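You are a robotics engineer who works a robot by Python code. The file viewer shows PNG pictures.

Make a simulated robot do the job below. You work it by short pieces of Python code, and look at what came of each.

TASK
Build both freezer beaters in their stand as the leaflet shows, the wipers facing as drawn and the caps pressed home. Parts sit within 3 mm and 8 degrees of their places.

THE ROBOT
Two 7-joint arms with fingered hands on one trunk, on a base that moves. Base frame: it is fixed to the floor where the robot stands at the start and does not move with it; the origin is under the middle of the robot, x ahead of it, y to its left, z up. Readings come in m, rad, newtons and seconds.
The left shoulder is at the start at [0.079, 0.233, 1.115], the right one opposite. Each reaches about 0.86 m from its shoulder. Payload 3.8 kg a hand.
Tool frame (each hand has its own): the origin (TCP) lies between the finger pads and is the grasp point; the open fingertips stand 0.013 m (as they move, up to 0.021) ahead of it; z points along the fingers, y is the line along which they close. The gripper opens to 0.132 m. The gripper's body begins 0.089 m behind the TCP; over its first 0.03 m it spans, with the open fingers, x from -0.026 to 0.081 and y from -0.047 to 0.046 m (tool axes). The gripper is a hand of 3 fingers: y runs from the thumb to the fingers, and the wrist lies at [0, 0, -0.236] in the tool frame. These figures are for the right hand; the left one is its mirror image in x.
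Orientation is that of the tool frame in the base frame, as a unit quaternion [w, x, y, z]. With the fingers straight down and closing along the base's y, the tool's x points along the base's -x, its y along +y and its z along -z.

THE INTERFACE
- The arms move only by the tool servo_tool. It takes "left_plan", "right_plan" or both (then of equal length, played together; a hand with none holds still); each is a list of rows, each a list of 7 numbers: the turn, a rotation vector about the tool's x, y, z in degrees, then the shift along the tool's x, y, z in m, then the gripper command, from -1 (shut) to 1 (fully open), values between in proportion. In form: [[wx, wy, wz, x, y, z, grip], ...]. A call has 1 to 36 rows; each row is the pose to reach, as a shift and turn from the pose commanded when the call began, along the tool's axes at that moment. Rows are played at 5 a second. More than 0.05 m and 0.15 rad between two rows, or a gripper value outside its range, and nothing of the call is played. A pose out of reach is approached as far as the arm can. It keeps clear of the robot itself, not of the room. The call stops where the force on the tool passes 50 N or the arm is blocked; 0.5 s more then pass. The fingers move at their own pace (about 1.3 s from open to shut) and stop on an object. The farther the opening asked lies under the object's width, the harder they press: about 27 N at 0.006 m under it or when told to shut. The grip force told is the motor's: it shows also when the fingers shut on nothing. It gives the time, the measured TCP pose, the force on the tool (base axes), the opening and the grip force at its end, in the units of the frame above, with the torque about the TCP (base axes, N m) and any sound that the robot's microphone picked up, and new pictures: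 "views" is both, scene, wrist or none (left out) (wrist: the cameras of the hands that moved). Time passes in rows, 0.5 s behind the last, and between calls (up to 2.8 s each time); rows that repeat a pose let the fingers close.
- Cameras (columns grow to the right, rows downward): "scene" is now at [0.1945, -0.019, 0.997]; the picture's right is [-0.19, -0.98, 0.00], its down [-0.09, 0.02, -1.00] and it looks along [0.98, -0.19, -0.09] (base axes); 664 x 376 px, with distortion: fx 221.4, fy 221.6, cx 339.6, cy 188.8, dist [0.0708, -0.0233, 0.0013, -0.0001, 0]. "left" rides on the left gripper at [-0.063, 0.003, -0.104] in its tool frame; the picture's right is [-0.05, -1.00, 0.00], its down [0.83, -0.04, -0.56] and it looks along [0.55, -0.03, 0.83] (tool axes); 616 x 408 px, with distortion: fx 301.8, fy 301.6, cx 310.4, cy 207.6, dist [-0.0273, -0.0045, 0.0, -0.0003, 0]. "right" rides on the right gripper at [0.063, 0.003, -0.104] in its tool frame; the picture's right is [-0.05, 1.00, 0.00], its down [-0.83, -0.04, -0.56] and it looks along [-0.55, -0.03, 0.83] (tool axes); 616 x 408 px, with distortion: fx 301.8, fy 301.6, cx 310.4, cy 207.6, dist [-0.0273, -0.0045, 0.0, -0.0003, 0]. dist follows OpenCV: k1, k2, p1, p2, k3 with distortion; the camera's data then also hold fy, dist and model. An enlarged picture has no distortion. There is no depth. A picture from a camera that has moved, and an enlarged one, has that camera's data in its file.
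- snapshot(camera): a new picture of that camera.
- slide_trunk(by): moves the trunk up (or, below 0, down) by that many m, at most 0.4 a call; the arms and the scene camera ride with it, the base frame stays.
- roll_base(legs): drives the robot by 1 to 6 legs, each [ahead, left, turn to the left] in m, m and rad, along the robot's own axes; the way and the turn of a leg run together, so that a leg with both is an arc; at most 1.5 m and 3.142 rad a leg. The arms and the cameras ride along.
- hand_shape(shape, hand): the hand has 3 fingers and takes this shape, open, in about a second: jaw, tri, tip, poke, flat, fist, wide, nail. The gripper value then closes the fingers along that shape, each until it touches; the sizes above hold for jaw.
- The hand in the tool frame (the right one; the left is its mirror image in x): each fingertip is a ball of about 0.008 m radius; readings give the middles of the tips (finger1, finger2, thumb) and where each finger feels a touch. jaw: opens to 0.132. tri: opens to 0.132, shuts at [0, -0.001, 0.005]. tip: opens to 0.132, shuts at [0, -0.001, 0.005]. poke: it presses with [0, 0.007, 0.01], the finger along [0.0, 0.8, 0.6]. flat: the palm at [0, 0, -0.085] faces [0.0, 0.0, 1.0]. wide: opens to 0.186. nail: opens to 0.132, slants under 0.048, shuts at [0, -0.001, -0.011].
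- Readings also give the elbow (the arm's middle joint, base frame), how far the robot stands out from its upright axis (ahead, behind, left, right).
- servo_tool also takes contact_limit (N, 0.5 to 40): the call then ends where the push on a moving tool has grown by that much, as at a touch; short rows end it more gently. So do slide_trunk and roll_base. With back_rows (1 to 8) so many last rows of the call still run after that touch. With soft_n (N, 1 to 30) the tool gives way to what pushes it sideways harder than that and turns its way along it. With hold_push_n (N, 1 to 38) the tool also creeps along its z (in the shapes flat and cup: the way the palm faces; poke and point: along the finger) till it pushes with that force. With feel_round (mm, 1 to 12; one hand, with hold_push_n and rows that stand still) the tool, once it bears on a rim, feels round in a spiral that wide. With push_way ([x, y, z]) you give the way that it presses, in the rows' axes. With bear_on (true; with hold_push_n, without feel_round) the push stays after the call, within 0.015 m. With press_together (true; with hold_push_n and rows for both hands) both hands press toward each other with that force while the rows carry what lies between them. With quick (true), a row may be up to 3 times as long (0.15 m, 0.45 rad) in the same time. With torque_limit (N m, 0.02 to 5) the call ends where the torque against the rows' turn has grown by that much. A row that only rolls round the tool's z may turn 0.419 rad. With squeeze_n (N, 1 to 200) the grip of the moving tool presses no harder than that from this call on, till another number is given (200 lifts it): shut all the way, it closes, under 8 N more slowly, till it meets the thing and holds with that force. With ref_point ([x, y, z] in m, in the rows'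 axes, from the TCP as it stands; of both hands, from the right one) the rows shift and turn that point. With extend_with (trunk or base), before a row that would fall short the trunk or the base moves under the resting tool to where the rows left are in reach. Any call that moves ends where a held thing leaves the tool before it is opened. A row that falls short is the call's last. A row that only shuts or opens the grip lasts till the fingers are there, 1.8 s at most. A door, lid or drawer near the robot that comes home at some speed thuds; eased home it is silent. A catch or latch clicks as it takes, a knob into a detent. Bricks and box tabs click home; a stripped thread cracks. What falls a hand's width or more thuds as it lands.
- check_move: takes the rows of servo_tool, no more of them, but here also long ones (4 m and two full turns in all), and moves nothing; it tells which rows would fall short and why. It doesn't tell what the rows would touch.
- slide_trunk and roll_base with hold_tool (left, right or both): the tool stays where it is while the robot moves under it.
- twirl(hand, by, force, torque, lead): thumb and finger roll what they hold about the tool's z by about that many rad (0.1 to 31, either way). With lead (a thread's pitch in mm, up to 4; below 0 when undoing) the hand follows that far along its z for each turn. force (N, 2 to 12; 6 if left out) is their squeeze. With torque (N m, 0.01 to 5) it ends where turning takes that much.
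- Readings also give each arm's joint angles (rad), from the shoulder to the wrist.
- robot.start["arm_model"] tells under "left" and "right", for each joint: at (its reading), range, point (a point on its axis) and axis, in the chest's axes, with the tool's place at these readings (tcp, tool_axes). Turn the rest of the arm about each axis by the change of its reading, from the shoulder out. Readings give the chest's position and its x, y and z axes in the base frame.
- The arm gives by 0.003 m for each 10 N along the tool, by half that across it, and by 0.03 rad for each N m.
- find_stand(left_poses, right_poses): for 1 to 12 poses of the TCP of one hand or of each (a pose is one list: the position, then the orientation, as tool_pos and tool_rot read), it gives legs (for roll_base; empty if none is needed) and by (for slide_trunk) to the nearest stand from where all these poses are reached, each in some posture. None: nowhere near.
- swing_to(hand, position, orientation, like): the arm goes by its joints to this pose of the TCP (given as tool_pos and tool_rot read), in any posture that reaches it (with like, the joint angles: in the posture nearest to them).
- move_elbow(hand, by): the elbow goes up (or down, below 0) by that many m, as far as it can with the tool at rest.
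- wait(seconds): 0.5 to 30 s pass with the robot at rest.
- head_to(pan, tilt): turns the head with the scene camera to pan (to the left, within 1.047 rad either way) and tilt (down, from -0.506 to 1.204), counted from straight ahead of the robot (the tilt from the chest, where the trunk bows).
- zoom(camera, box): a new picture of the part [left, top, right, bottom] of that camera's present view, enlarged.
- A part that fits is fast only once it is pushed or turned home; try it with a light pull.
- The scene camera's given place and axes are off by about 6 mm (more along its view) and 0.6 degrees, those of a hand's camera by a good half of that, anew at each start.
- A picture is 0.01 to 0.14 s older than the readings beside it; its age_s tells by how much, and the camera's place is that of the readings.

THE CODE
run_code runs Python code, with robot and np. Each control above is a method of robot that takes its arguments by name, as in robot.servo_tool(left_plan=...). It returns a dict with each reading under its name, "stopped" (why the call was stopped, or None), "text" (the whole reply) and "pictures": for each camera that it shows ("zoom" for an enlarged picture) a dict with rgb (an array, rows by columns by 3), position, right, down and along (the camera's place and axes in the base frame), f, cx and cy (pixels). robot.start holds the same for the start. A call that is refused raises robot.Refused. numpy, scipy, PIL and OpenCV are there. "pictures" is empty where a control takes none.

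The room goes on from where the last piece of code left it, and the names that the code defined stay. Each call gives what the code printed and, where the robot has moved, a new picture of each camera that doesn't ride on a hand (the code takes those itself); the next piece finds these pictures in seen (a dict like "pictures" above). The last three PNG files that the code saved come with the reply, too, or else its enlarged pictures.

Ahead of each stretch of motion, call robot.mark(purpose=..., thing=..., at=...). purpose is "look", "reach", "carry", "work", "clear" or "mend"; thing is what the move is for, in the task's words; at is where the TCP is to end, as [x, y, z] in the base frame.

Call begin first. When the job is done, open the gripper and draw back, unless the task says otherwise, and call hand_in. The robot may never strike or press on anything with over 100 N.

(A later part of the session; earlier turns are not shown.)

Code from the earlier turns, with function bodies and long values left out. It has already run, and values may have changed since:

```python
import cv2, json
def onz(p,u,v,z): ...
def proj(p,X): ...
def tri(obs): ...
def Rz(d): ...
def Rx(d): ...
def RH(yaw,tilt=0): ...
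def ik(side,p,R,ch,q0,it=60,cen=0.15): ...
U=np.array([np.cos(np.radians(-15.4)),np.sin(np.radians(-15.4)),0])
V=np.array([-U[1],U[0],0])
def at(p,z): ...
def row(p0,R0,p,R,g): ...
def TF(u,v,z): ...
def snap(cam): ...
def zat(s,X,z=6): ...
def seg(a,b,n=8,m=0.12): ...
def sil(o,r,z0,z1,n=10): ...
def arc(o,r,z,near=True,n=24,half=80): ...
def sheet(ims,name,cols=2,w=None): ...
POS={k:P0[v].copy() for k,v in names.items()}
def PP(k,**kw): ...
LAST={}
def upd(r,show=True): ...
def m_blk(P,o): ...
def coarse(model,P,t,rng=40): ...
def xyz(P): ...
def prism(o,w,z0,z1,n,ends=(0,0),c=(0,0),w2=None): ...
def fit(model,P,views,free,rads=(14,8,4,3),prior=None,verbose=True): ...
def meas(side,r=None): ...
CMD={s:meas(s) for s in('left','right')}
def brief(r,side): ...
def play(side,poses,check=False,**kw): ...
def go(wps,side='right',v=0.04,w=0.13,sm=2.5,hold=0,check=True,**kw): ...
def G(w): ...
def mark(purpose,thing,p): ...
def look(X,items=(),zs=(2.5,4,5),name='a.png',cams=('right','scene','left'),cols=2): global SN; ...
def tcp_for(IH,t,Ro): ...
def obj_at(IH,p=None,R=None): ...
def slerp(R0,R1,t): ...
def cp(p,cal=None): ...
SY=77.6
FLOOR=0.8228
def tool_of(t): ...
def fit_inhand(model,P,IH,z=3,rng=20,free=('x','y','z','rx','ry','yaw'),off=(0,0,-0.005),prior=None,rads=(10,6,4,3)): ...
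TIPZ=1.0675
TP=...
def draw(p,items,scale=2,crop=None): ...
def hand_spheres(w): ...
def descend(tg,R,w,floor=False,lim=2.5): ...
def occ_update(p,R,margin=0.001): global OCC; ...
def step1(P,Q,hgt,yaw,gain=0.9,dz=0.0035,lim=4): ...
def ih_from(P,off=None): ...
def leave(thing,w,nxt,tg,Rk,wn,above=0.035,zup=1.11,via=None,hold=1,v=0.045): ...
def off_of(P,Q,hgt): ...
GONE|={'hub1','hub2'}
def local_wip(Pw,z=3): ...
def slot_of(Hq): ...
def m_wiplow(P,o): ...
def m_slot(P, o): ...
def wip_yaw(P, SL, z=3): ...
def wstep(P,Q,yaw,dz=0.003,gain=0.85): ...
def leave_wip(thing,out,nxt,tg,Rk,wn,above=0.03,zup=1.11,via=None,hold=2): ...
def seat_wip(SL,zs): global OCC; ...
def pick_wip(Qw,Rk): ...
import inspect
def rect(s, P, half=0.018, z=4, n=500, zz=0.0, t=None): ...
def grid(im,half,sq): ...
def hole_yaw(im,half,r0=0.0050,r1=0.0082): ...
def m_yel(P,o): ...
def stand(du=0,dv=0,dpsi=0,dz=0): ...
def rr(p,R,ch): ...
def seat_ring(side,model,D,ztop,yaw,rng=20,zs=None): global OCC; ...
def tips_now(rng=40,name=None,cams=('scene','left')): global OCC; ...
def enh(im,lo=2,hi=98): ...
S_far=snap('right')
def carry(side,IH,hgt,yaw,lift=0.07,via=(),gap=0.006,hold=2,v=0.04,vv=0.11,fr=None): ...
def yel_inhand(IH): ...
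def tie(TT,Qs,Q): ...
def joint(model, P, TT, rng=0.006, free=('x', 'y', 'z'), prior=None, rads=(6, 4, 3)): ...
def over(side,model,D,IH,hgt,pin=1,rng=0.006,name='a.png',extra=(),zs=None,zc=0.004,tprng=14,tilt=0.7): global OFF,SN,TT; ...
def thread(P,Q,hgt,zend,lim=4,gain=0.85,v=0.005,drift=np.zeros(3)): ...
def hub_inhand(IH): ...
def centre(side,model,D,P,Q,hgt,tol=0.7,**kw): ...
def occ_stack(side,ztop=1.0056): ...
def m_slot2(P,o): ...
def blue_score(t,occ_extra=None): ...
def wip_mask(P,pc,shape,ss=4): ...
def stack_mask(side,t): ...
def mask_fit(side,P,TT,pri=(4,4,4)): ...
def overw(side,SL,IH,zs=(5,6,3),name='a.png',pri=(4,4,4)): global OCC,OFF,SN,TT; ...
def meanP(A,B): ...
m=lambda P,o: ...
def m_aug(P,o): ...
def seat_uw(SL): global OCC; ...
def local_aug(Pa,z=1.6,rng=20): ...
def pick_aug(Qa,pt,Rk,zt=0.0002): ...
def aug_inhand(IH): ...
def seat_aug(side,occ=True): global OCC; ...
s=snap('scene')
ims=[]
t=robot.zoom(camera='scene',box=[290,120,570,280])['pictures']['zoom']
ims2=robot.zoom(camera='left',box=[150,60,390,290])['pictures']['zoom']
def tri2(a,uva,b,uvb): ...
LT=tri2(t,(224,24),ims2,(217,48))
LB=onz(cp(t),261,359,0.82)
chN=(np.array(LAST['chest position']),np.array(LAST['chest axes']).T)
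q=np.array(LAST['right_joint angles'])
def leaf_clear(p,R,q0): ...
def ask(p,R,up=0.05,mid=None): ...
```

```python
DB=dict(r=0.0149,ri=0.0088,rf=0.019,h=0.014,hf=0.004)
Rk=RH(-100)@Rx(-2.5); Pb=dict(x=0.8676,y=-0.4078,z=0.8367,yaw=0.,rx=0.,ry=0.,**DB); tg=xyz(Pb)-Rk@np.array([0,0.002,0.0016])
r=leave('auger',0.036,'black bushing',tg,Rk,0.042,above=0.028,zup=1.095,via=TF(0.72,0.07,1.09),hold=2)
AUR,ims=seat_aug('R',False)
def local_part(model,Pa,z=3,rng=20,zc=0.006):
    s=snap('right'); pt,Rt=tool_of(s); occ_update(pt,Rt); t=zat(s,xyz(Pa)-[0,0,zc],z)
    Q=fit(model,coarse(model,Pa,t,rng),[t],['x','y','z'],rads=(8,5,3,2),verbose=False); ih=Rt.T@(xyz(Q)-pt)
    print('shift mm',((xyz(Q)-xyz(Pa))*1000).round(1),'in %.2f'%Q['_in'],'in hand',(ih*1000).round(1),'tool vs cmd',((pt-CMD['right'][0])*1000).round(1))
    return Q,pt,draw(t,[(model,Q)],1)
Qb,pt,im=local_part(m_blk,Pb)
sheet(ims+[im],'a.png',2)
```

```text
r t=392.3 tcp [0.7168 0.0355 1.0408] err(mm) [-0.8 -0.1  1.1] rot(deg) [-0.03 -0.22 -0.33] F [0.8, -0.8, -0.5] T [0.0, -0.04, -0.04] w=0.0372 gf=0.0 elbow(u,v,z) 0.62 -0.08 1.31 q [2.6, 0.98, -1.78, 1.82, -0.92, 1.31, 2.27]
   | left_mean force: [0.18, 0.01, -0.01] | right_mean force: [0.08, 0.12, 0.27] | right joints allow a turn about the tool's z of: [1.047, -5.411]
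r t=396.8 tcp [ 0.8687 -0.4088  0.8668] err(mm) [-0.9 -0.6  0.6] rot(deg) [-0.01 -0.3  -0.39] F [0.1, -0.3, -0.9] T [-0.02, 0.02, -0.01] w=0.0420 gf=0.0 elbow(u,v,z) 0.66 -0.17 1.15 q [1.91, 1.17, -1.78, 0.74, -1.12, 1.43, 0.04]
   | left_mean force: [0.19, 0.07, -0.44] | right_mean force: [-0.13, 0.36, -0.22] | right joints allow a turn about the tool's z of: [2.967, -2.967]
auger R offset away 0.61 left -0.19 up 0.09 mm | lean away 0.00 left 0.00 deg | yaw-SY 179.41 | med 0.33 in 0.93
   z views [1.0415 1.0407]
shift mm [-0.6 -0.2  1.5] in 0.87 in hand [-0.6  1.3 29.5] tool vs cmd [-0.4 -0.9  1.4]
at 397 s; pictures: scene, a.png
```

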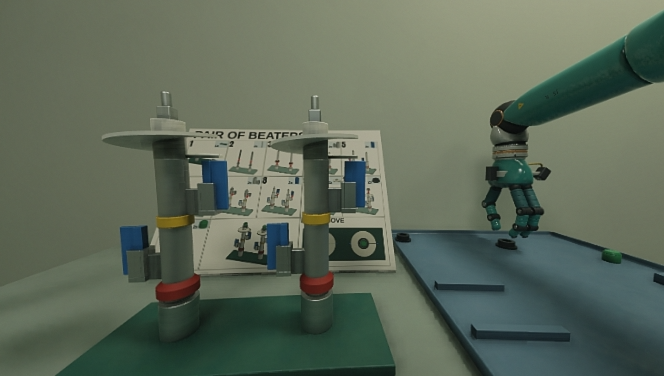

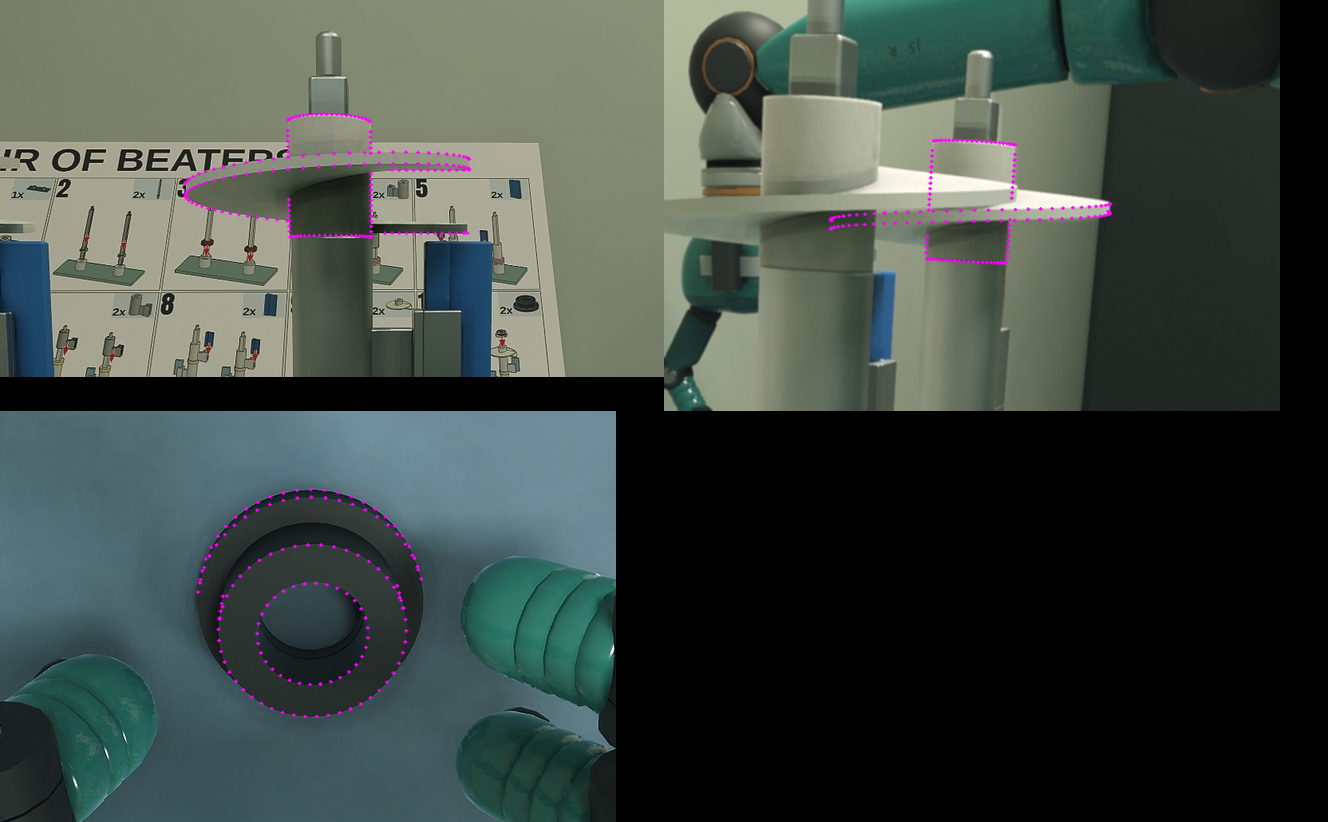

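```python
p0,R0=CMD['right']; tg=p0+(xyz(Qb)-pt)-Rk@np.array([0,0.002,0.0008])
r=descend(tg,Rk,0.042,lim=2)
Qb2,pt,im0=local_part(m_blk,Qb,rng=12); ih=Rk.T@(xyz(Qb2)-pt); print(r['right_fingertips'])
t=zat(snap('scene'),xyz(Qb2),6); sheet([im0,cv2.resize(t['rgb'][100:270,182:482],None,fx=2.2,fy=2.2,interpolation=cv2.INTER_CUBIC)],'a.png',2)
```

```text
r t=398.7 tcp [ 0.8675 -0.4102  0.8396] err(mm) [-1.9 -2.8  2.1] rot(deg) [ 0.06 -0.39 -0.47] F [-0.4, 0.8, 1.0] T [-0.01, -0.02, -0.01] w=0.0423 gf=0.0 elbow(u,v,z) 0.66 -0.17 1.13 q [1.86, 1.16, -1.77, 0.74, -1.12, 1.38, 0.04]
   | right_touch: [-, -, [0.0015, -0.0326, 0.0139]] | right joints allow a turn about the tool's z of: [2.967, -2.967]
shift mm [-0.5 -0.6 -1.7] in 0.87 in hand [-0.7  1.3  2.3] tool vs cmd [-1.6 -2.1  1.3]
[[0.0123, 0.0286, 0.0053], [-0.012, 0.0283, 0.0051], [0.0002, -0.0299, 0.004]]
at 399 s; pictures: scene, a.png
```

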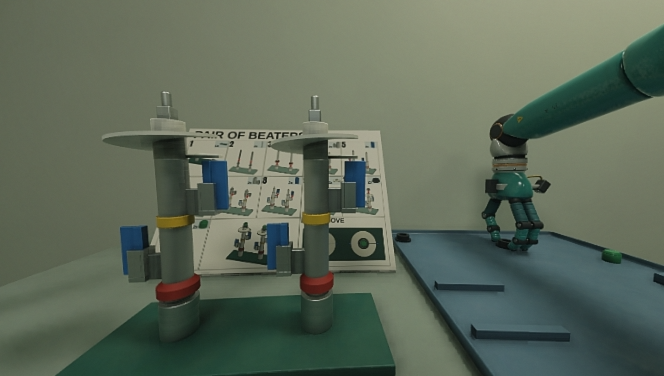

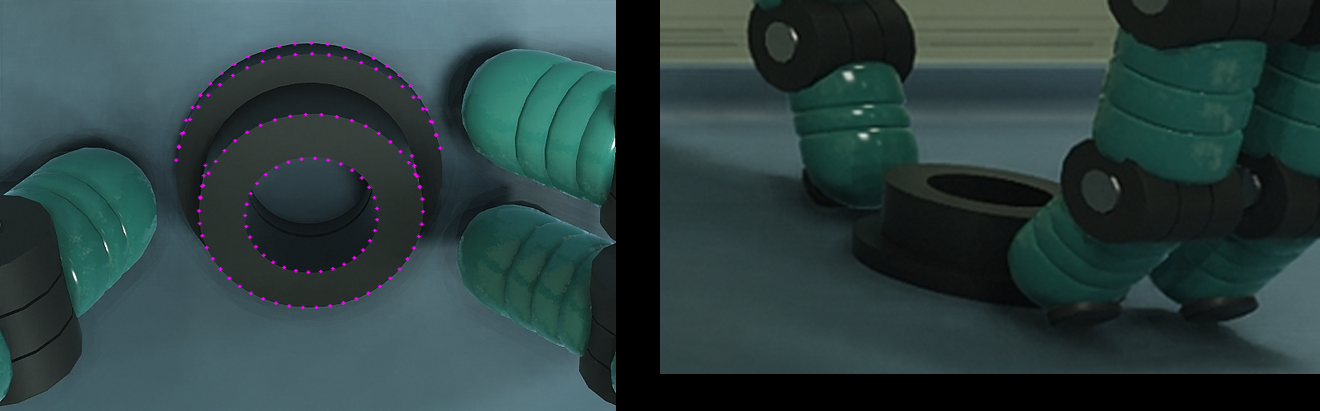

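```python
p0,R0=CMD['right']
r=play('right',[(p0+[0,0,0.0004],R0,-1.)]*3,squeeze_n=10); print(r['right_fingertips'])
IH,im0=fit_inhand(m_blk,DB,(ih,Rk.T),z=3,rng=15,free=('x','y','z','rx','ry'))
sheet([im0],'a.png',1)
```

```text
r t=400.1 tcp [ 0.8675 -0.4095  0.841 ] err(mm) [-1.9 -2.1  3.1] rot(deg) [-0.1  -0.38 -0.39] F [-0.3, -0.5, 2.8] T [0.0, 0.03, 0.0] w=0.0244 gf=6.0 elbow(u,v,z) 0.66 -0.17 1.13 q [1.86, 1.16, -1.77, 0.74, -1.12, 1.38, 0.04]
   | left_mean force: [0.42, -0.14, -0.26] | right_mean force: [-1.29, 0.34, 1.88] | right_touch: [[0.008, 0.0146, 0.0097], [-0.0104, 0.0135, 0.0073], [-0.0006, -0.0166, 0.0062]] | right joints allow a turn about the tool's z of: [2.967, -2.967]
[[0.0122, 0.0166, 0.0049], [-0.0126, 0.0188, 0.0051], [-0.0004, -0.0232, 0.0043]]
in hand: pos mm [-1.32  0.29  2.82] change deg [-0.22 -0.59 -0.03] axis [0.59 2.28] med 0.35 in 0.91
at 400 s; pictures: scene, a.png
```

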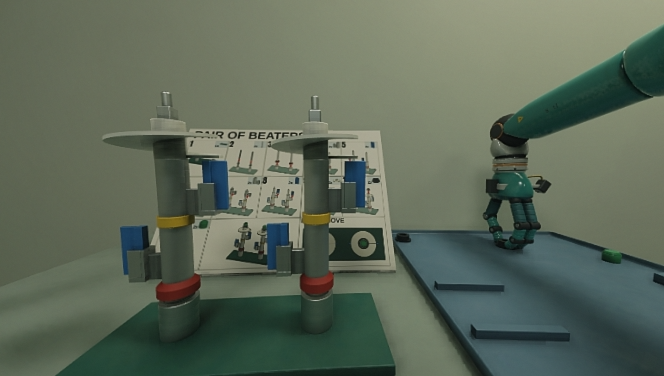

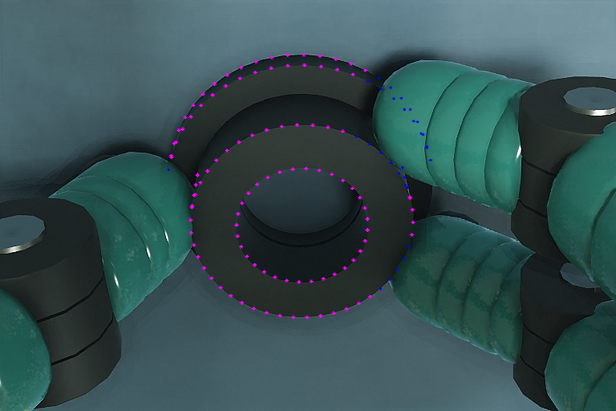

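```python
pT,RT=tcp_for(IH,at(POS['sockL'],TIPZ+0.020),IH[1].T@np.eye(3) if False else Rz(0)); mark('carry','black bushing',at(POS['sockL'],TIPZ+0.022))
p0,R0=CMD['right']
r=play('right',[(p0+[0,0,z],R0,-1) for z in(0.003,0.008,0.014,0.020)]); print(r['right_fingertips'])
IH2,im0=fit_inhand(m_blk,DB,IH,z=3,rng=15,free=('x','y','z','rx','ry'))
t=zat(snap('scene'),obj_at(IH2)[0],6); sheet([im0,cv2.resize(t['rgb'][100:270,182:482],None,fx=2.2,fy=2.2,interpolation=cv2.INTER_CUBIC)],'a.png',2)
```

```text
r t=401.2 tcp [ 0.8692 -0.4119  0.8608] err(mm) [-0.2 -4.5  2.9] rot(deg) [-0.1  -0.38 -0.46] F [-0.5, -0.4, -1.3] T [-0.02, -0.04, 0.01] w=0.0227 gf=10.5 elbow(u,v,z) 0.66 -0.17 1.14 q [1.89, 1.17, -1.77, 0.74, -1.13, 1.41, 0.04]
   | right_touch: [[0.0066, 0.0147, 0.0091], [-0.0071, 0.0143, 0.0087], [-0.0006, -0.016, 0.0047]] | right joints allow a turn about the tool's z of: [2.967, -2.967]
[[0.0122, 0.0166, 0.0049], [-0.0122, 0.0175, 0.0045], [0.0001, -0.022, 0.0035]]
in hand: pos mm [-1.3   0.45  3.03] change deg [ 0.73 -0.64 -0.02] axis [1.24 3.01] med 0.37 in 0.83
at 401 s; pictures: scene, a.png
```

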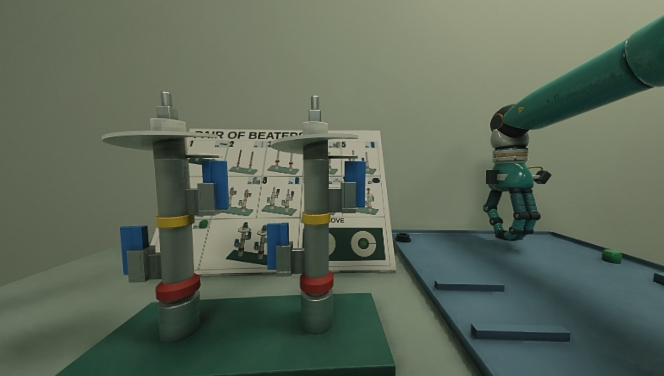

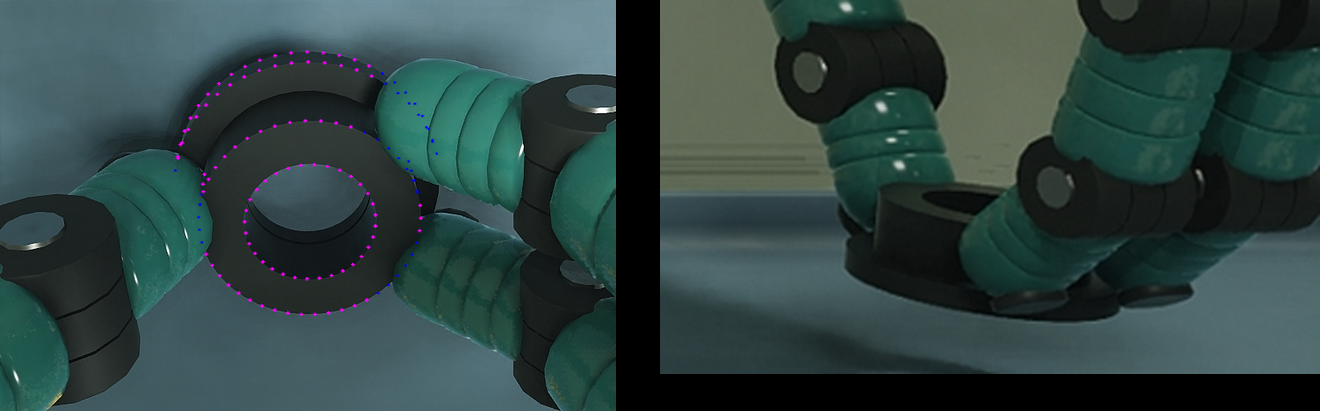

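```python
r=upd(robot.wait(seconds=2.0),False); brief(r,'right'); print(r['right_fingertips'])
IH3,im0=fit_inhand(m_blk,DB,IH2,z=3,rng=15,free=('x','y','z','rx','ry'))
IH4,im0=fit_inhand(m_blk,DB,IH2,z=4,rng=15,free=('x','y','z','rx','ry'))
```

```text
r t=403.2 tcp [ 0.8691 -0.4117  0.8604] err(mm) [-0.3 -4.3  2.5] rot(deg) [-0.01 -0.3  -0.3 ] F [-0.8, 0.5, 0.8] T [0.0, -0.02, 0.02] w=0.0227 gf=9.8 elbow(u,v,z) 0.66 -0.17 1.14 q [1.89, 1.17, -1.77, 0.74, -1.13, 1.41, 0.04]
   | left_mean force: [0.09, 0.25, -0.03] | right_mean force: [-0.15, 0.11, -0.09] | right_touch: [[0.0069, 0.0141, 0.009], [-0.0077, 0.0135, 0.0084], [-0.0001, -0.0157, 0.0048]]
[[0.0122, 0.0166, 0.0049], [-0.0122, 0.0175, 0.0045], [0.0001, -0.022, 0.0035]]
in hand: pos mm [-1.3   0.41  3.01] change deg [-0.39  0.07 -0.  ] axis [1.17 2.62] med 0.31 in 0.85
in hand: pos mm [-1.32  0.43  3.04] change deg [-0.28  0.09 -0.  ] axis [1.15 2.73] med 0.43 in 0.68
at 403 s; pictures: scene, 1401_zoom.png, 1403_zoom.png
```

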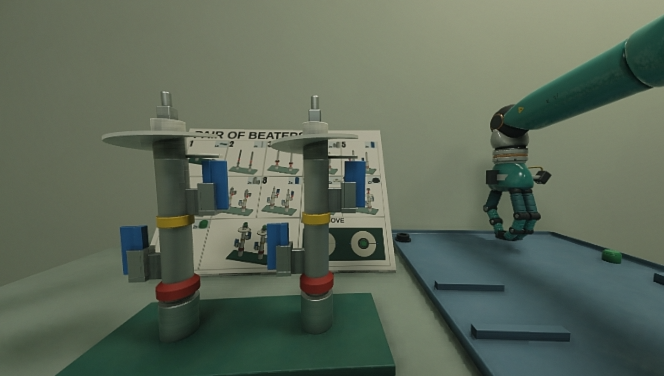

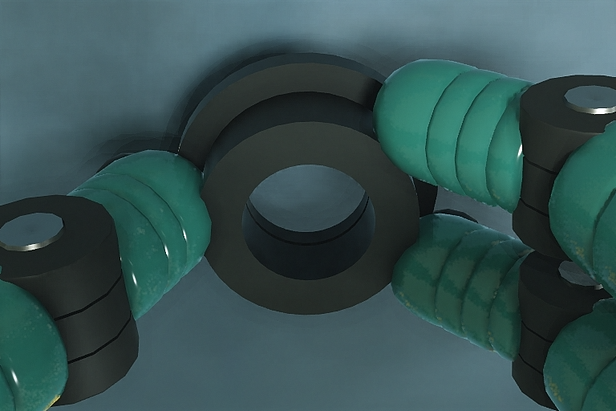

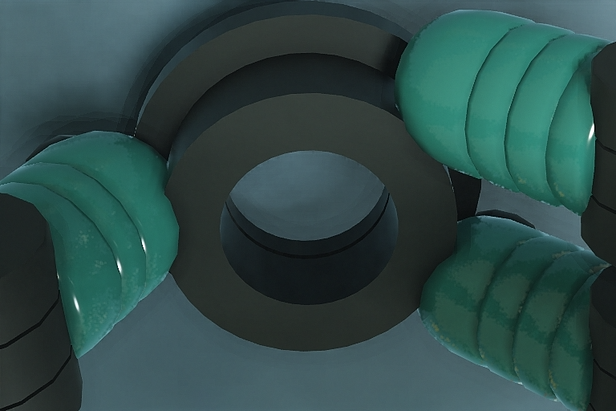

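```python
GONE.add('blk2'); IH=IH3; p0,R0=CMD['right']
r=carry('L',IH,0.014,0.,lift=0,via=[(p0+[0,0,0.04],0.0)],gap=0.007,vv=0.10)
IH,im=fit_inhand(m_blk,DB,IH,z=3,rng=15,free=('x','y','z','rx','ry'))
def m_tip(P,o):
    cs,vis=prism(o,P['w'],0,0,0); E=[]; pin=P.get('pin',1); zl=P.get('zl',-0.024)
    for i in range(4):
        if vis[i]!=vis[i-1]: E.append(seg(cs[i]+(zl,),cs[i]+(-0.001 if pin else -0.004,),16,0.03))
        if vis[i] and pin: E.append(seg(cs[i]+(0,),cs[(i+1)%4]+(0,),6,0.15))
    if pin: E+=sil(o,P['rp'],0.002,P['hp']-0.0015,10)
    if pin==1: E+=[arc(o,P['rp']-0.0005,P['hp'],o[2]<P['hp'],8,50)]
    if 'zl' in P: E+=sil(o,0.0129,-0.0235,-0.0135,10)+[arc(o,0.0128,-0.0127)]
    return E
for k in 'LR': TP[k]['zl']=-0.011
OFF=np.zeros(3); P,Q=over('L',m_blk,DB,IH,0.014,zs=(5,6),zc=0.002,extra=[im],tprng=20,tilt=0.7)
```

```text
r t=408.3 tcp [0.7484 0.1734 1.092 ] err(mm) [ 0.2 -0.4  0.5] rot(deg) [-0.14 -0.19 -0.04] F [0.1, 0.6, -0.4] T [-0.02, -0.01, -0.01] w=0.0225 gf=9.6 elbow(u,v,z) 0.61 0.08 1.30 q [2.59, 0.46, -1.62, 1.17, -0.87, 1.62, 1.31]
   | left_mean force: [0.1, -0.05, 0.24] | right_mean force: [0.05, 0.31, -0.11] | right_touch: [[0.0071, 0.0137, 0.0122], [-0.0076, 0.0133, 0.0093], [-0.0003, -0.0161, 0.005]] | right joints allow a turn about the tool's z of: [2.094, -4.363]
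in hand: pos mm [-1.49  0.22  3.03] change deg [ 0.69 -0.55 -0.01] axis [1.71 3.31] med 0.36 in 0.83
tip away 0.32 left -0.41 up 0.21 | side views tilt it -1.2 0.3 | hand off [ 0.5 -0.6 -1. ]
bottom vs shoulder: offset away 1.10 left -0.22 up 19.23 mm | lean away -0.64 left 0.62 deg | yaw-SY -77.60 | med 0.34 in 0.70
at 408 s; pictures: scene, a.png
```

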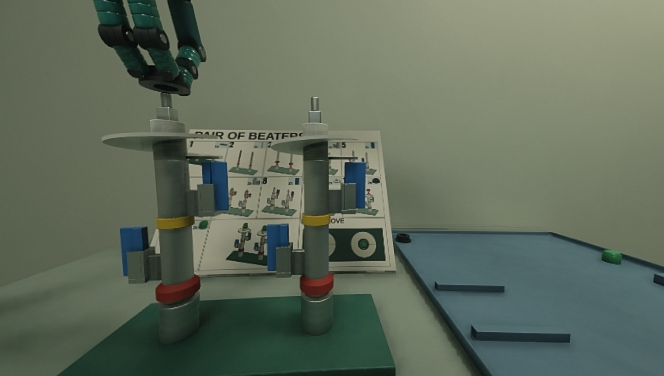

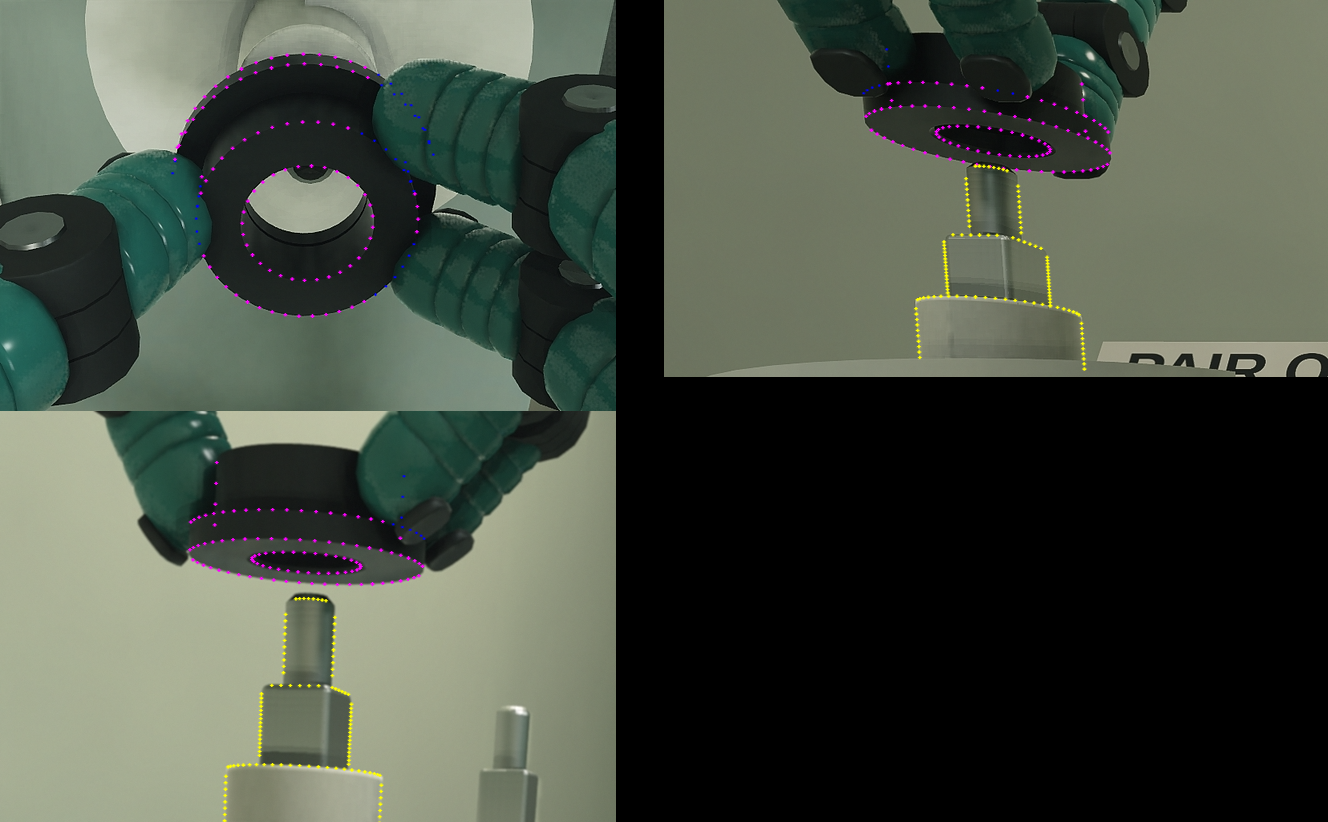

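```python
IHs=ih_from(P); r=step1(P,Q,0.014,0.,gain=0.85,dz=0.003)
kw=dict(zs=(5,6),zc=-0.006,name='b.png')
P,Q=over('L',m_blk,DB,IHs,0.014,pin=0,rng=0.003,tprng=6,**kw)
P,Q=centre('L',m_blk,DB,P,Q,0.014,tol=0.8,**kw)
zend=CMD['right'][0][2]-off_of(P,Q,0.014)[2]*0.001-0.0126-0.001
r=thread(P,Q,0.014,zend,lim=3,gain=0.8,v=0.003)
look(at(POS['sockL'],1.048),zs=(3,5,6),cams=('right','scene','left'),cols=2);
```

```text
r t=410.3 tcp [0.7473 0.1727 1.0759] err(mm) [-0.1 -1.3  0.6] rot(deg) [-0.21 -0.42 -0.06] F [-0.1, 0.5, -0.7] T [0.05, 0.01, 0.02] w=0.0228 gf=9.3 elbow(u,v,z) 0.62 0.08 1.30 q [2.56, 0.48, -1.62, 1.22, -0.88, 1.58, 1.33]
   | right_touch: [[0.0065, 0.0142, 0.0119], [-0.0082, 0.0156, 0.0098], [-0.0004, -0.0168, 0.0047]] | right joints allow a turn about the tool's z of: [2.094, -4.363]
tip away 0.17 left -0.46 up 0.21 | side views tilt it 0.0 -0.0 | hand off [ 0.8 -1.  -0.9]
bottom vs shoulder: offset away 0.70 left -0.31 up 3.13 mm | lean away 0.00 left -0.04 deg | yaw-SY -77.60 | med 0.44 in 0.72
r t=413.0 tcp [0.7468 0.1731 1.0596] err(mm) [-0.1 -1.2  1.1] rot(deg) [-0.21 -0.42 -0.06] F [-0.3, 0.5, 1.3] T [-0.02, 0.01, -0.03] w=0.0229 gf=9.9 elbow(u,v,z) 0.62 0.08 1.29 q [2.54, 0.48, -1.63, 1.25, -0.9, 1.55, 1.35]
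   | right_touch: [[0.0071, 0.0138, 0.0117], [-0.0085, 0.016, 0.0097], [0.0001, -0.0162, 0.0048]] | right joints allow a turn about the tool's z of: [2.094, -4.538]
went down 16.7 of 16.7 mm
at 413 s; pictures: scene, b.png, a.png
```

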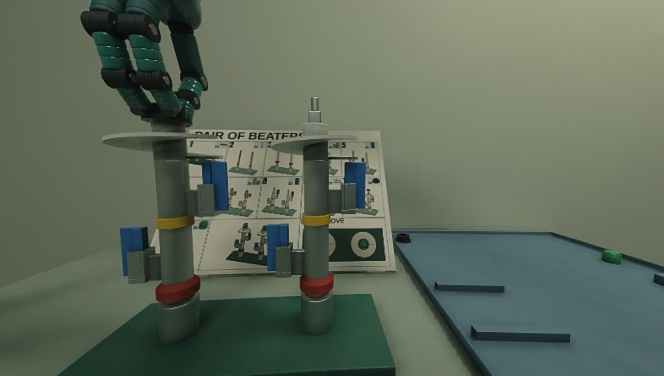

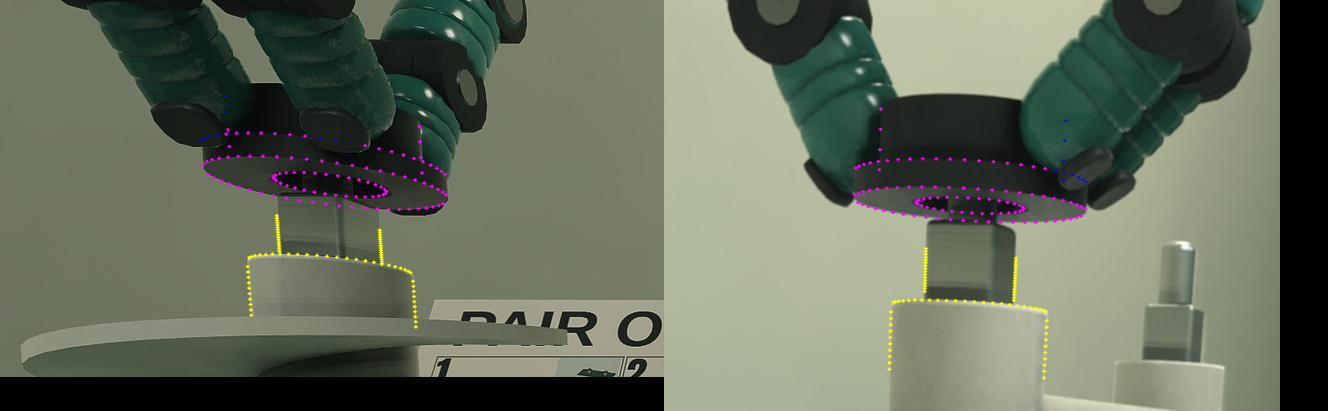

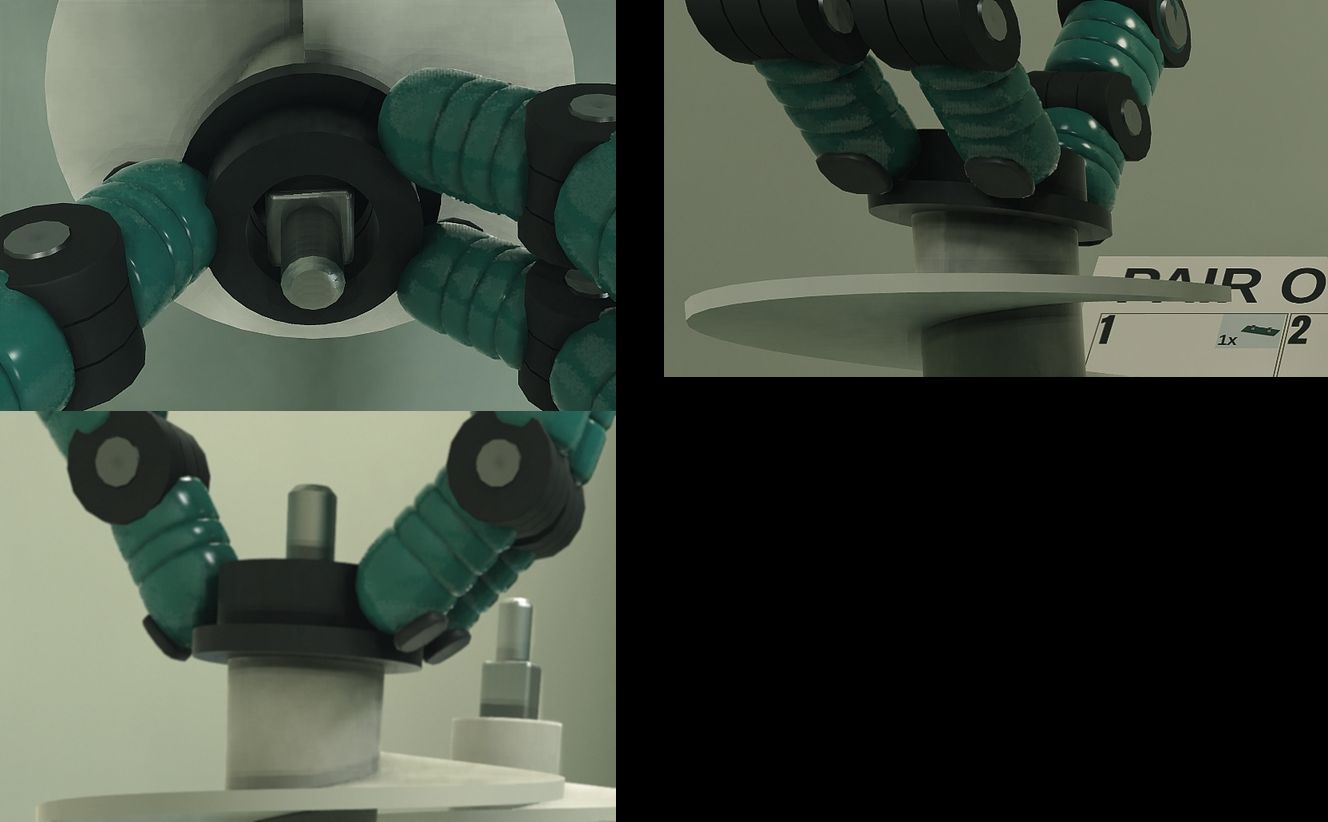

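```python
im=cv2.resize(S_far['rgb'][:, :300],None,fx=2,fy=2,interpolation=cv2.INTER_CUBIC); im=np.clip((im/255.)**0.6*255,0,255).astype(np.uint8)
pc=cp(S_far)
for X,c in [(TF(u,0.078,FLOOR+0.012),(255,0,255)) for u in np.arange(0.85,1.04,0.01)]+[(TF(1.03,v,FLOOR+0.012),(255,255,0)) for v in np.arange(-0.05,0.08,0.01)]+[(LB+(LT-LB)*f,(255,0,0)) for f in np.linspace(0,0.5,15)]:
    u,v=proj(pc,X)[0]; cv2.circle(im,(int(u*2),int(v*2)),2,c,-1)
sheet([im],'a.png',1)
```

```text
at 413 s; pictures: a.png
```

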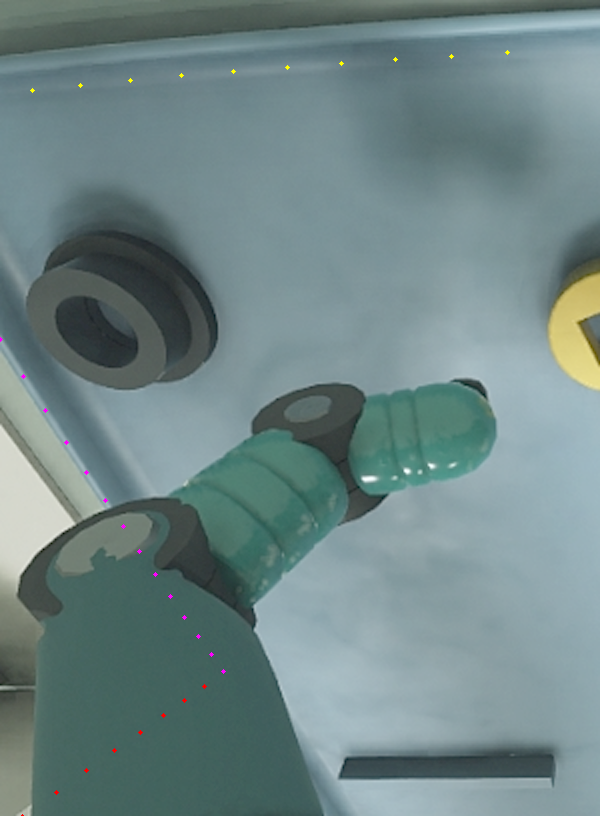

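```python
Rk=RH(-92,-1.5)@Rx(-2.5); Pb=dict(x=0.9594,y=-0.2111,z=0.8367,yaw=0.,rx=0.,ry=0.,**DB); tgB=xyz(Pb)-Rk@np.array([0,0.001,0.0016])
p0,R0=CMD['right']; mark('clear','black bushing',at(p0,1.10))
r=play('right',[(p0,R0,G(0.040))]); mark('reach','black bushing',tgB)
r=go([(at(p0,1.105),R0,G(0.04),0.025),(TF(0.72,0.04,1.10),slerp(R0,Rk,0.6),G(0.04),0.045),(TF(0.92,-0.015,0.935),Rk,G(0.04),0.045)])
BL,ims=seat_ring('L',m_blk,DB,1.0554,SY,zs=(5,6))
r=upd(robot.slide_trunk(by=-0.05,hold_tool='left'),False); print(r['text'])
CMD['right']=(meas('right')[0],Rk); CMD['left']=meas('left')
chN=(np.array(LAST['chest position']),np.array(LAST['chest axes']).T); q=np.array(LAST['right_joint angles'])
for z in(0.838,0.87): print(leaf_clear(at(tgB,z),Rk,q))
sheet(ims,'a.png',2)
```

```text
r t=414.1 tcp [0.746  0.1735 1.059 ] err(mm) [-0.9 -0.8  0.5] rot(deg) [-0.21 -0.42 -0.06] F [-0.3, 0.4, -0.1] T [0.05, 0.01, 0.01] w=0.0415 gf=0.0 elbow(u,v,z) 0.62 0.08 1.29 q [2.54, 0.48, -1.63, 1.25, -0.9, 1.55, 1.35]
   | left_mean force: [0.28, -0.05, 0.06] | right_mean force: [0.17, 0.02, 0.92] | right joints allow a turn about the tool's z of: [2.094, -4.538]
r t=418.3 tcp [ 0.8816 -0.2603  0.9368] err(mm) [-1.4 -1.5  1.8] rot(deg) [-0.25 -0.04  0.03] F [0.3, 0.0, 1.2] T [0.0, 0.02, -0.01] w=0.0407 gf=0.1 elbow(u,v,z) 0.66 -0.15 1.19 q [2.11, 1.13, -1.75, 1.08, -1.16, 1.49, 0.3]
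   | right joints allow a turn about the tool's z of: [2.793, -3.316]
seat L offset away -0.21 left -0.48 up -0.05 mm | lean away 0.00 left 0.00 deg | yaw-SY 0.00 | med 0.23 in 0.92
   z views [1.0554 1.0547]
time_s: 419.8
left_tool_pos: [0.7163, 0.3721, 0.9936]
left_tool_rot: [0.606, 0.389, 0.44, -0.537]
left_wrist_force: [-0.5, -0.8, 0.2]
left_ft_torque: [0.01, -0.02, 0.01]
left_width: 0.1319
left_grip_force: 0.1
left_shape: jaw
left_fingertips: [[-0.012, 0.0735, 0.0051], [0.0121, 0.074, 0.0048], [0.0006, -0.0749, 0.0039]]
left_joint angles: [0.44, 0.7, 0.579, 1.866, -0.621, 1.382, -2.665]
left_elbow: [0.4212, 0.5564, 0.7945]
right_tool_pos: [0.8833, -0.2596, 0.8871]
right_tool_rot: [-0.005, -0.695, 0.719, 0.02]
right_wrist_force: [-0.3, 0.3, 0.1]
right_ft_torque: [0.04, 0.0, -0.03]
right_width: 0.0407
right_grip_force: 0.1
right_shape: jaw
right_fingertips: [[0.0123, 0.0275, 0.0048], [-0.0118, 0.028, 0.0046], [0.0003, -0.03, 0.0037]]
right_joint angles: [1.951, 1.199, -1.258, 1.173, -1.443, 1.677, 0.396]
right_elbow: [0.605, -0.3398, 1.0967]
trunk travel left (down, up): [-0.353, 0.129]
robot x, y, heading: [0.288, 0.1113, -0.071]
stands out: [0.69, 0.28, 0.561, 0.497]
chest position: [0.3322, 0.1092, 1.0532]
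chest axes: [[0.8743, -0.0592, -0.4818], [0.0675, 0.9977, 0.0], [0.4807, -0.0326, 0.8763]]
head pan, tilt: [-0.195, 0.091]
stops so far: 1
(np.float64(0.0), np.float64(0.41), 'clear mm 20 at sphere 37 of 37', array([ 2.02,  0.78, -1.44,  0.53, -1.4 ,  1.59,  0.16]))
(np.float64(0.0), np.float64(0.36), 'clear mm 23 at sphere 37 of 37', array([ 2.08,  0.78, -1.45,  0.5 , -1.38,  1.65,  0.15]))
at 420 s; pictures: scene, a.png
```

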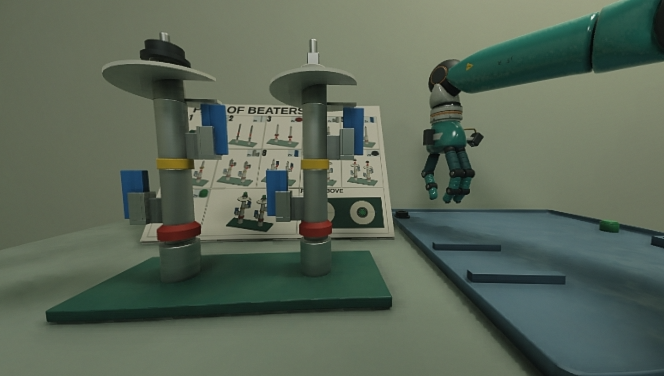

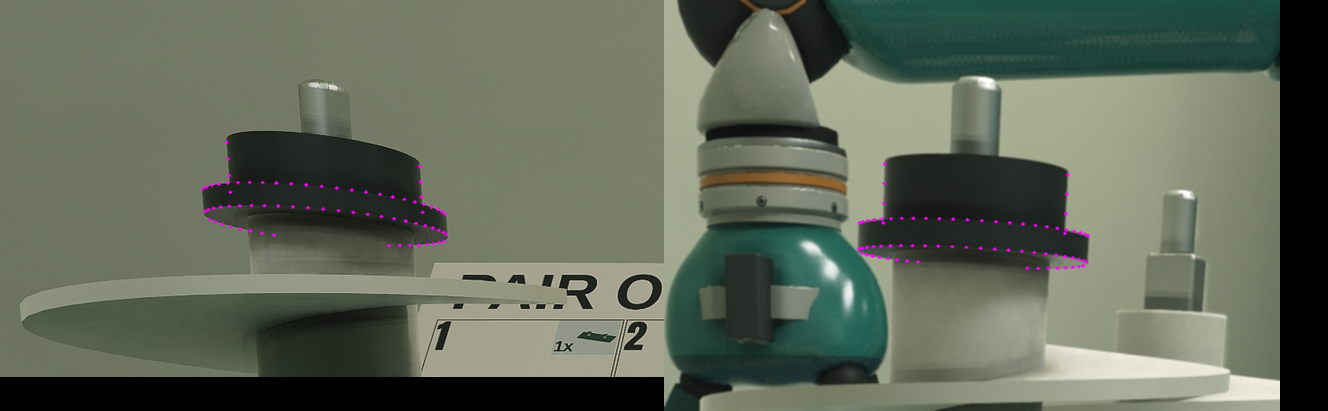

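```python
r=go([(tgB+[0,0,0.028],Rk,G(0.04),0.018)],hold=2,sm=2)
Qb,pt,im=local_part(m_blk,Pb)
s=snap('scene'); t=zat(s,tgB+[0,0,0.13],2.6); sheet([im,snap('right')['rgb'],t['rgb'],zat(snap('left'),tgB+[0,0,0.13],2.5)['rgb']],'a.png',2)
```

```text
r t=421.8 tcp [ 0.9606 -0.2117  0.8649] err(mm) [ 0.1 -0.5 -1.4] rot(deg) [-0.33 -0.28  0.03] F [-0.4, -0.5, -0.1] T [-0.01, -0.01, 0.0] w=0.0407 gf=0.0 elbow(u,v,z) 0.71 -0.05 1.08 q [2.03, 0.79, -1.3, 0.55, -1.51, 1.67, 0.17]
   | left_mean force: [-0.18, 0.06, -0.01] | right_mean force: [0.23, -0.22, -0.2] | right joints allow a turn about the tool's z of: [2.793, -3.142]
shift mm [ 0.3 -0.1  1.8] in 0.83 in hand [-0.1 -0.5 26.6] tool vs cmd [-0.3 -0.8 -1.2]
at 422 s; pictures: scene, a.png
```

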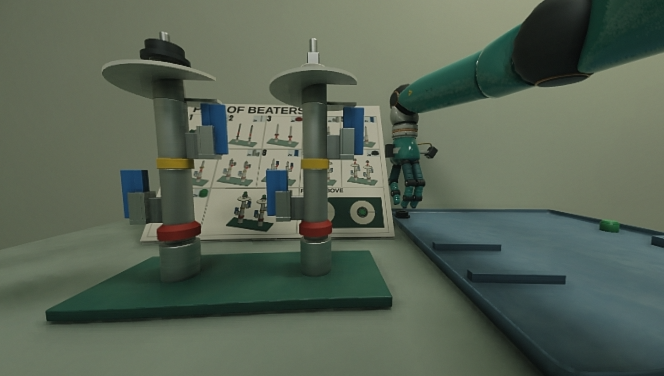

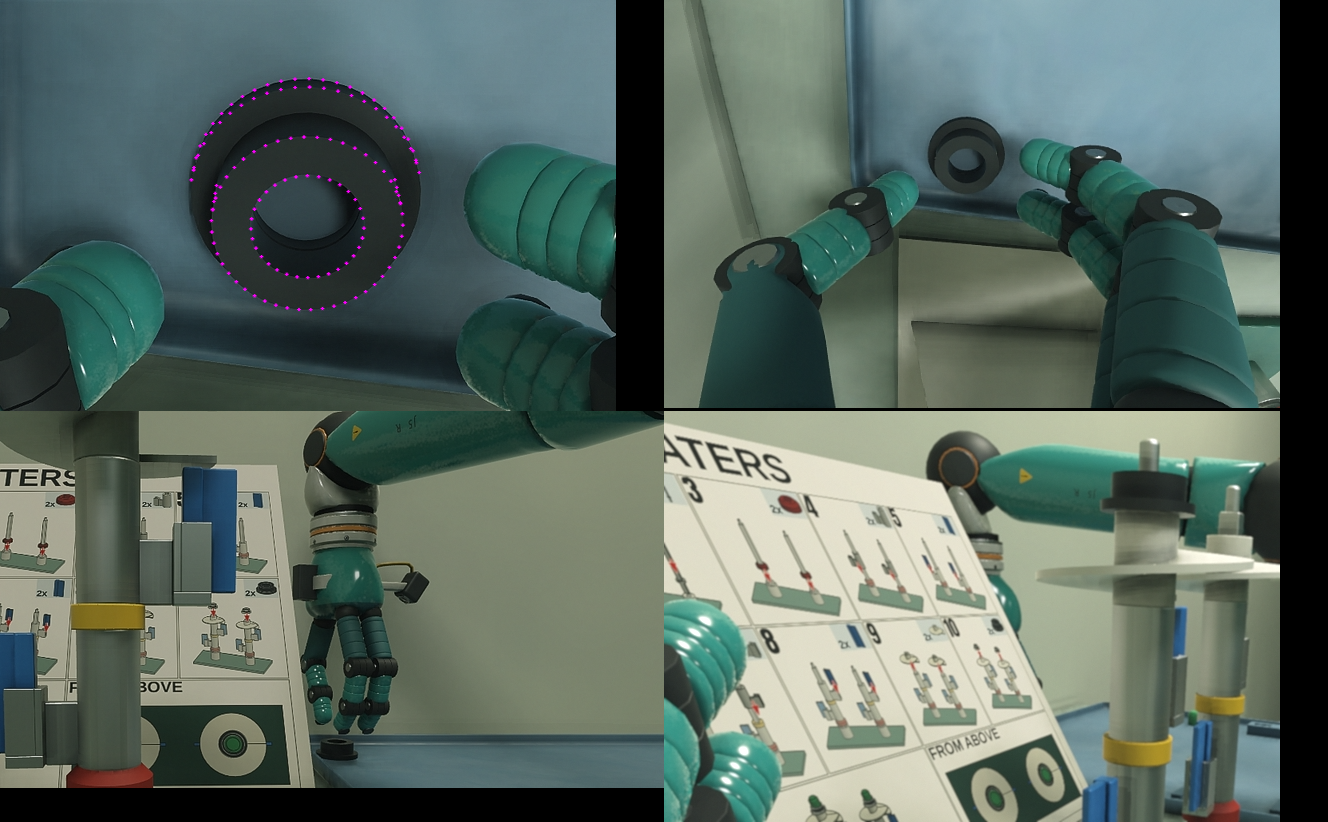

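```python
p0,R0=CMD['right']; tg=p0+(xyz(Qb)-pt)-Rk@np.array([0,0.001,0.0003])
r=descend(tg,Rk,0.040,lim=2)
Qb2,pt,im0=local_part(m_blk,Qb,rng=12); ih=Rk.T@(xyz(Qb2)-pt)
assert np.abs(ih[:2]-[0,0.001]).max()<0.003 and ih[2]<0.0032,ih
p0,R0=CMD['right']
r=play('right',[(p0,R0,-1.)]*3,squeeze_n=10); print(r['right_fingertips'])
IH,im=fit_inhand(m_blk,DB,(ih,Rk.T),z=3,rng=15,free=('x','y','z','rx','ry'))
sheet([im0,im],'a.png',2)
```

```text
r t=423.8 tcp [ 0.9609 -0.2111  0.8404] err(mm) [0. 0. 0.] rot(deg) [0. 0. 0.] F [0.4, 0.1, 1.6] T [-0.03, -0.07, 0.0] w=0.0398 gf=0.1 elbow(u,v,z) 0.71 -0.04 1.07 q [1.99, 0.78, -1.3, 0.56, -1.52, 1.63, 0.18]
   | right_touch: [-, -, [0.0051, -0.0328, 0.0144]] | right joints allow a turn about the tool's z of: [2.793, -3.142] | stopped in row 6 (right hand): the force on the tool changed by as much as was asked; the commanded pose now lies on the row's line, as far along as the tool got
shift mm [-0.7 -0.2 -1.3] in 0.84 in hand [0.6 1.5 2.4] tool vs cmd [-0.4  0.2 -0.8]
r t=425.4 tcp [ 0.9608 -0.211   0.8404] err(mm) [-0.1  0.1  0. ] rot(deg) [-0.    0.   -0.08] F [-0.1, -0.3, 1.1] T [-0.04, -0.01, -0.01] w=0.0235 gf=9.7 elbow(u,v,z) 0.71 -0.04 1.07 q [1.99, 0.78, -1.3, 0.55, -1.52, 1.63, 0.18]
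   | left_mean force: [0.09, 0.01, 0.06] | right_mean force: [0.53, 0.07, 1.42] | right_touch: [[0.0081, 0.018, 0.0111], [-0.0067, 0.018, 0.012], [0.0011, -0.014, 0.0061]] | right joints allow a turn about the tool's z of: [2.793, -3.142]
[[0.0118, 0.0196, 0.0045], [-0.0118, 0.0199, 0.0048], [-0.0001, -0.0201, 0.0039]]
in hand: pos mm [0.77 2.8  2.64] change deg [ 0.09 -0.92 -0.04] axis [-0.58  2.59] med 0.32 in 0.88
at 425 s; pictures: scene, a.png
```

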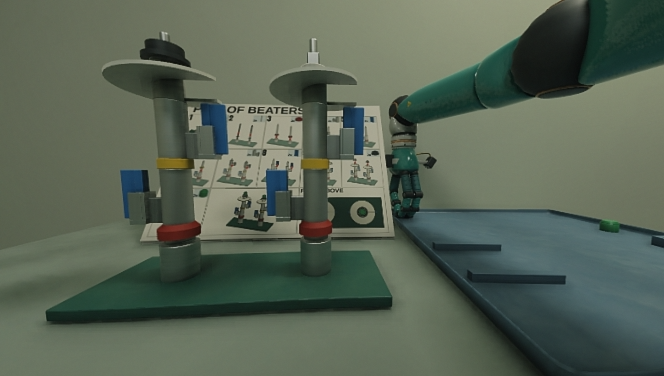

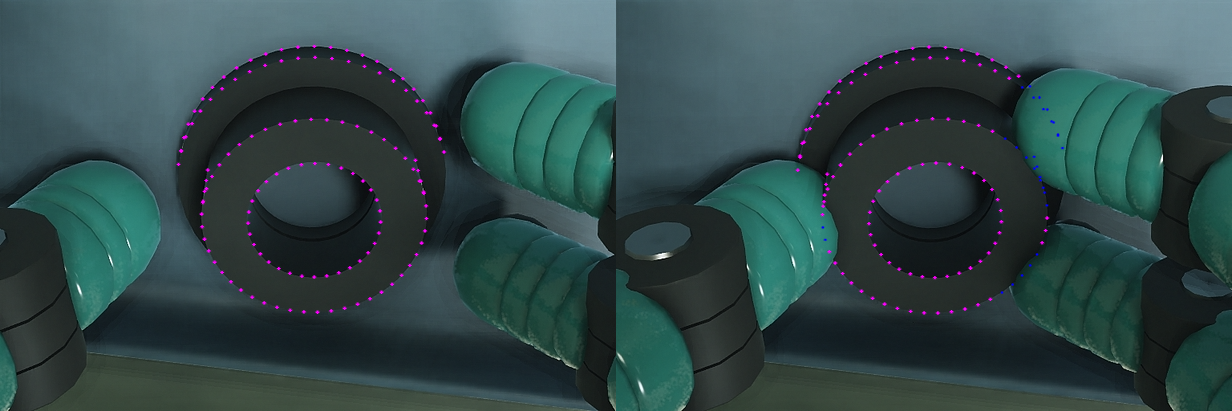

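```python
GONE.add('blk1'); mark('carry','black bushing',at(POS['sockR'],TIPZ+0.022))
p0,R0=CMD['right']
r=play('right',[(p0+[0,0,z],R0,-1) for z in(0.003,0.008,0.014,0.021,0.028)]); print(r['right_fingertips'])
IH2,im0=fit_inhand(m_blk,DB,IH,z=3,rng=15,free=('x','y','z','rx','ry'))
sheet([im0],'a.png',1)
```

```text
r t=426.9 tcp [ 0.9609 -0.2113  0.8668] err(mm) [ 0.  -0.2 -1.6] rot(deg) [-0.    0.   -0.08] F [-0.1, -0.2, 0.1] T [-0.04, -0.01, 0.01] w=0.0228 gf=10.0 elbow(u,v,z) 0.71 -0.04 1.08 q [2.04, 0.78, -1.3, 0.52, -1.52, 1.67, 0.16]
   | right_touch: [[0.0081, 0.0184, 0.0125], [-0.0068, 0.018, 0.0118], [0.0012, -0.0139, 0.006]] | right joints allow a turn about the tool's z of: [2.793, -3.142]
[[0.0118, 0.0196, 0.0045], [-0.0118, 0.0199, 0.0048], [-0.0001, -0.0201, 0.0039]]
in hand: pos mm [0.77 2.67 2.91] change deg [-0.48 -0.23 -0.01] axis [-0.35  2.11] med 0.33 in 0.85
at 427 s; pictures: scene, a.png
```

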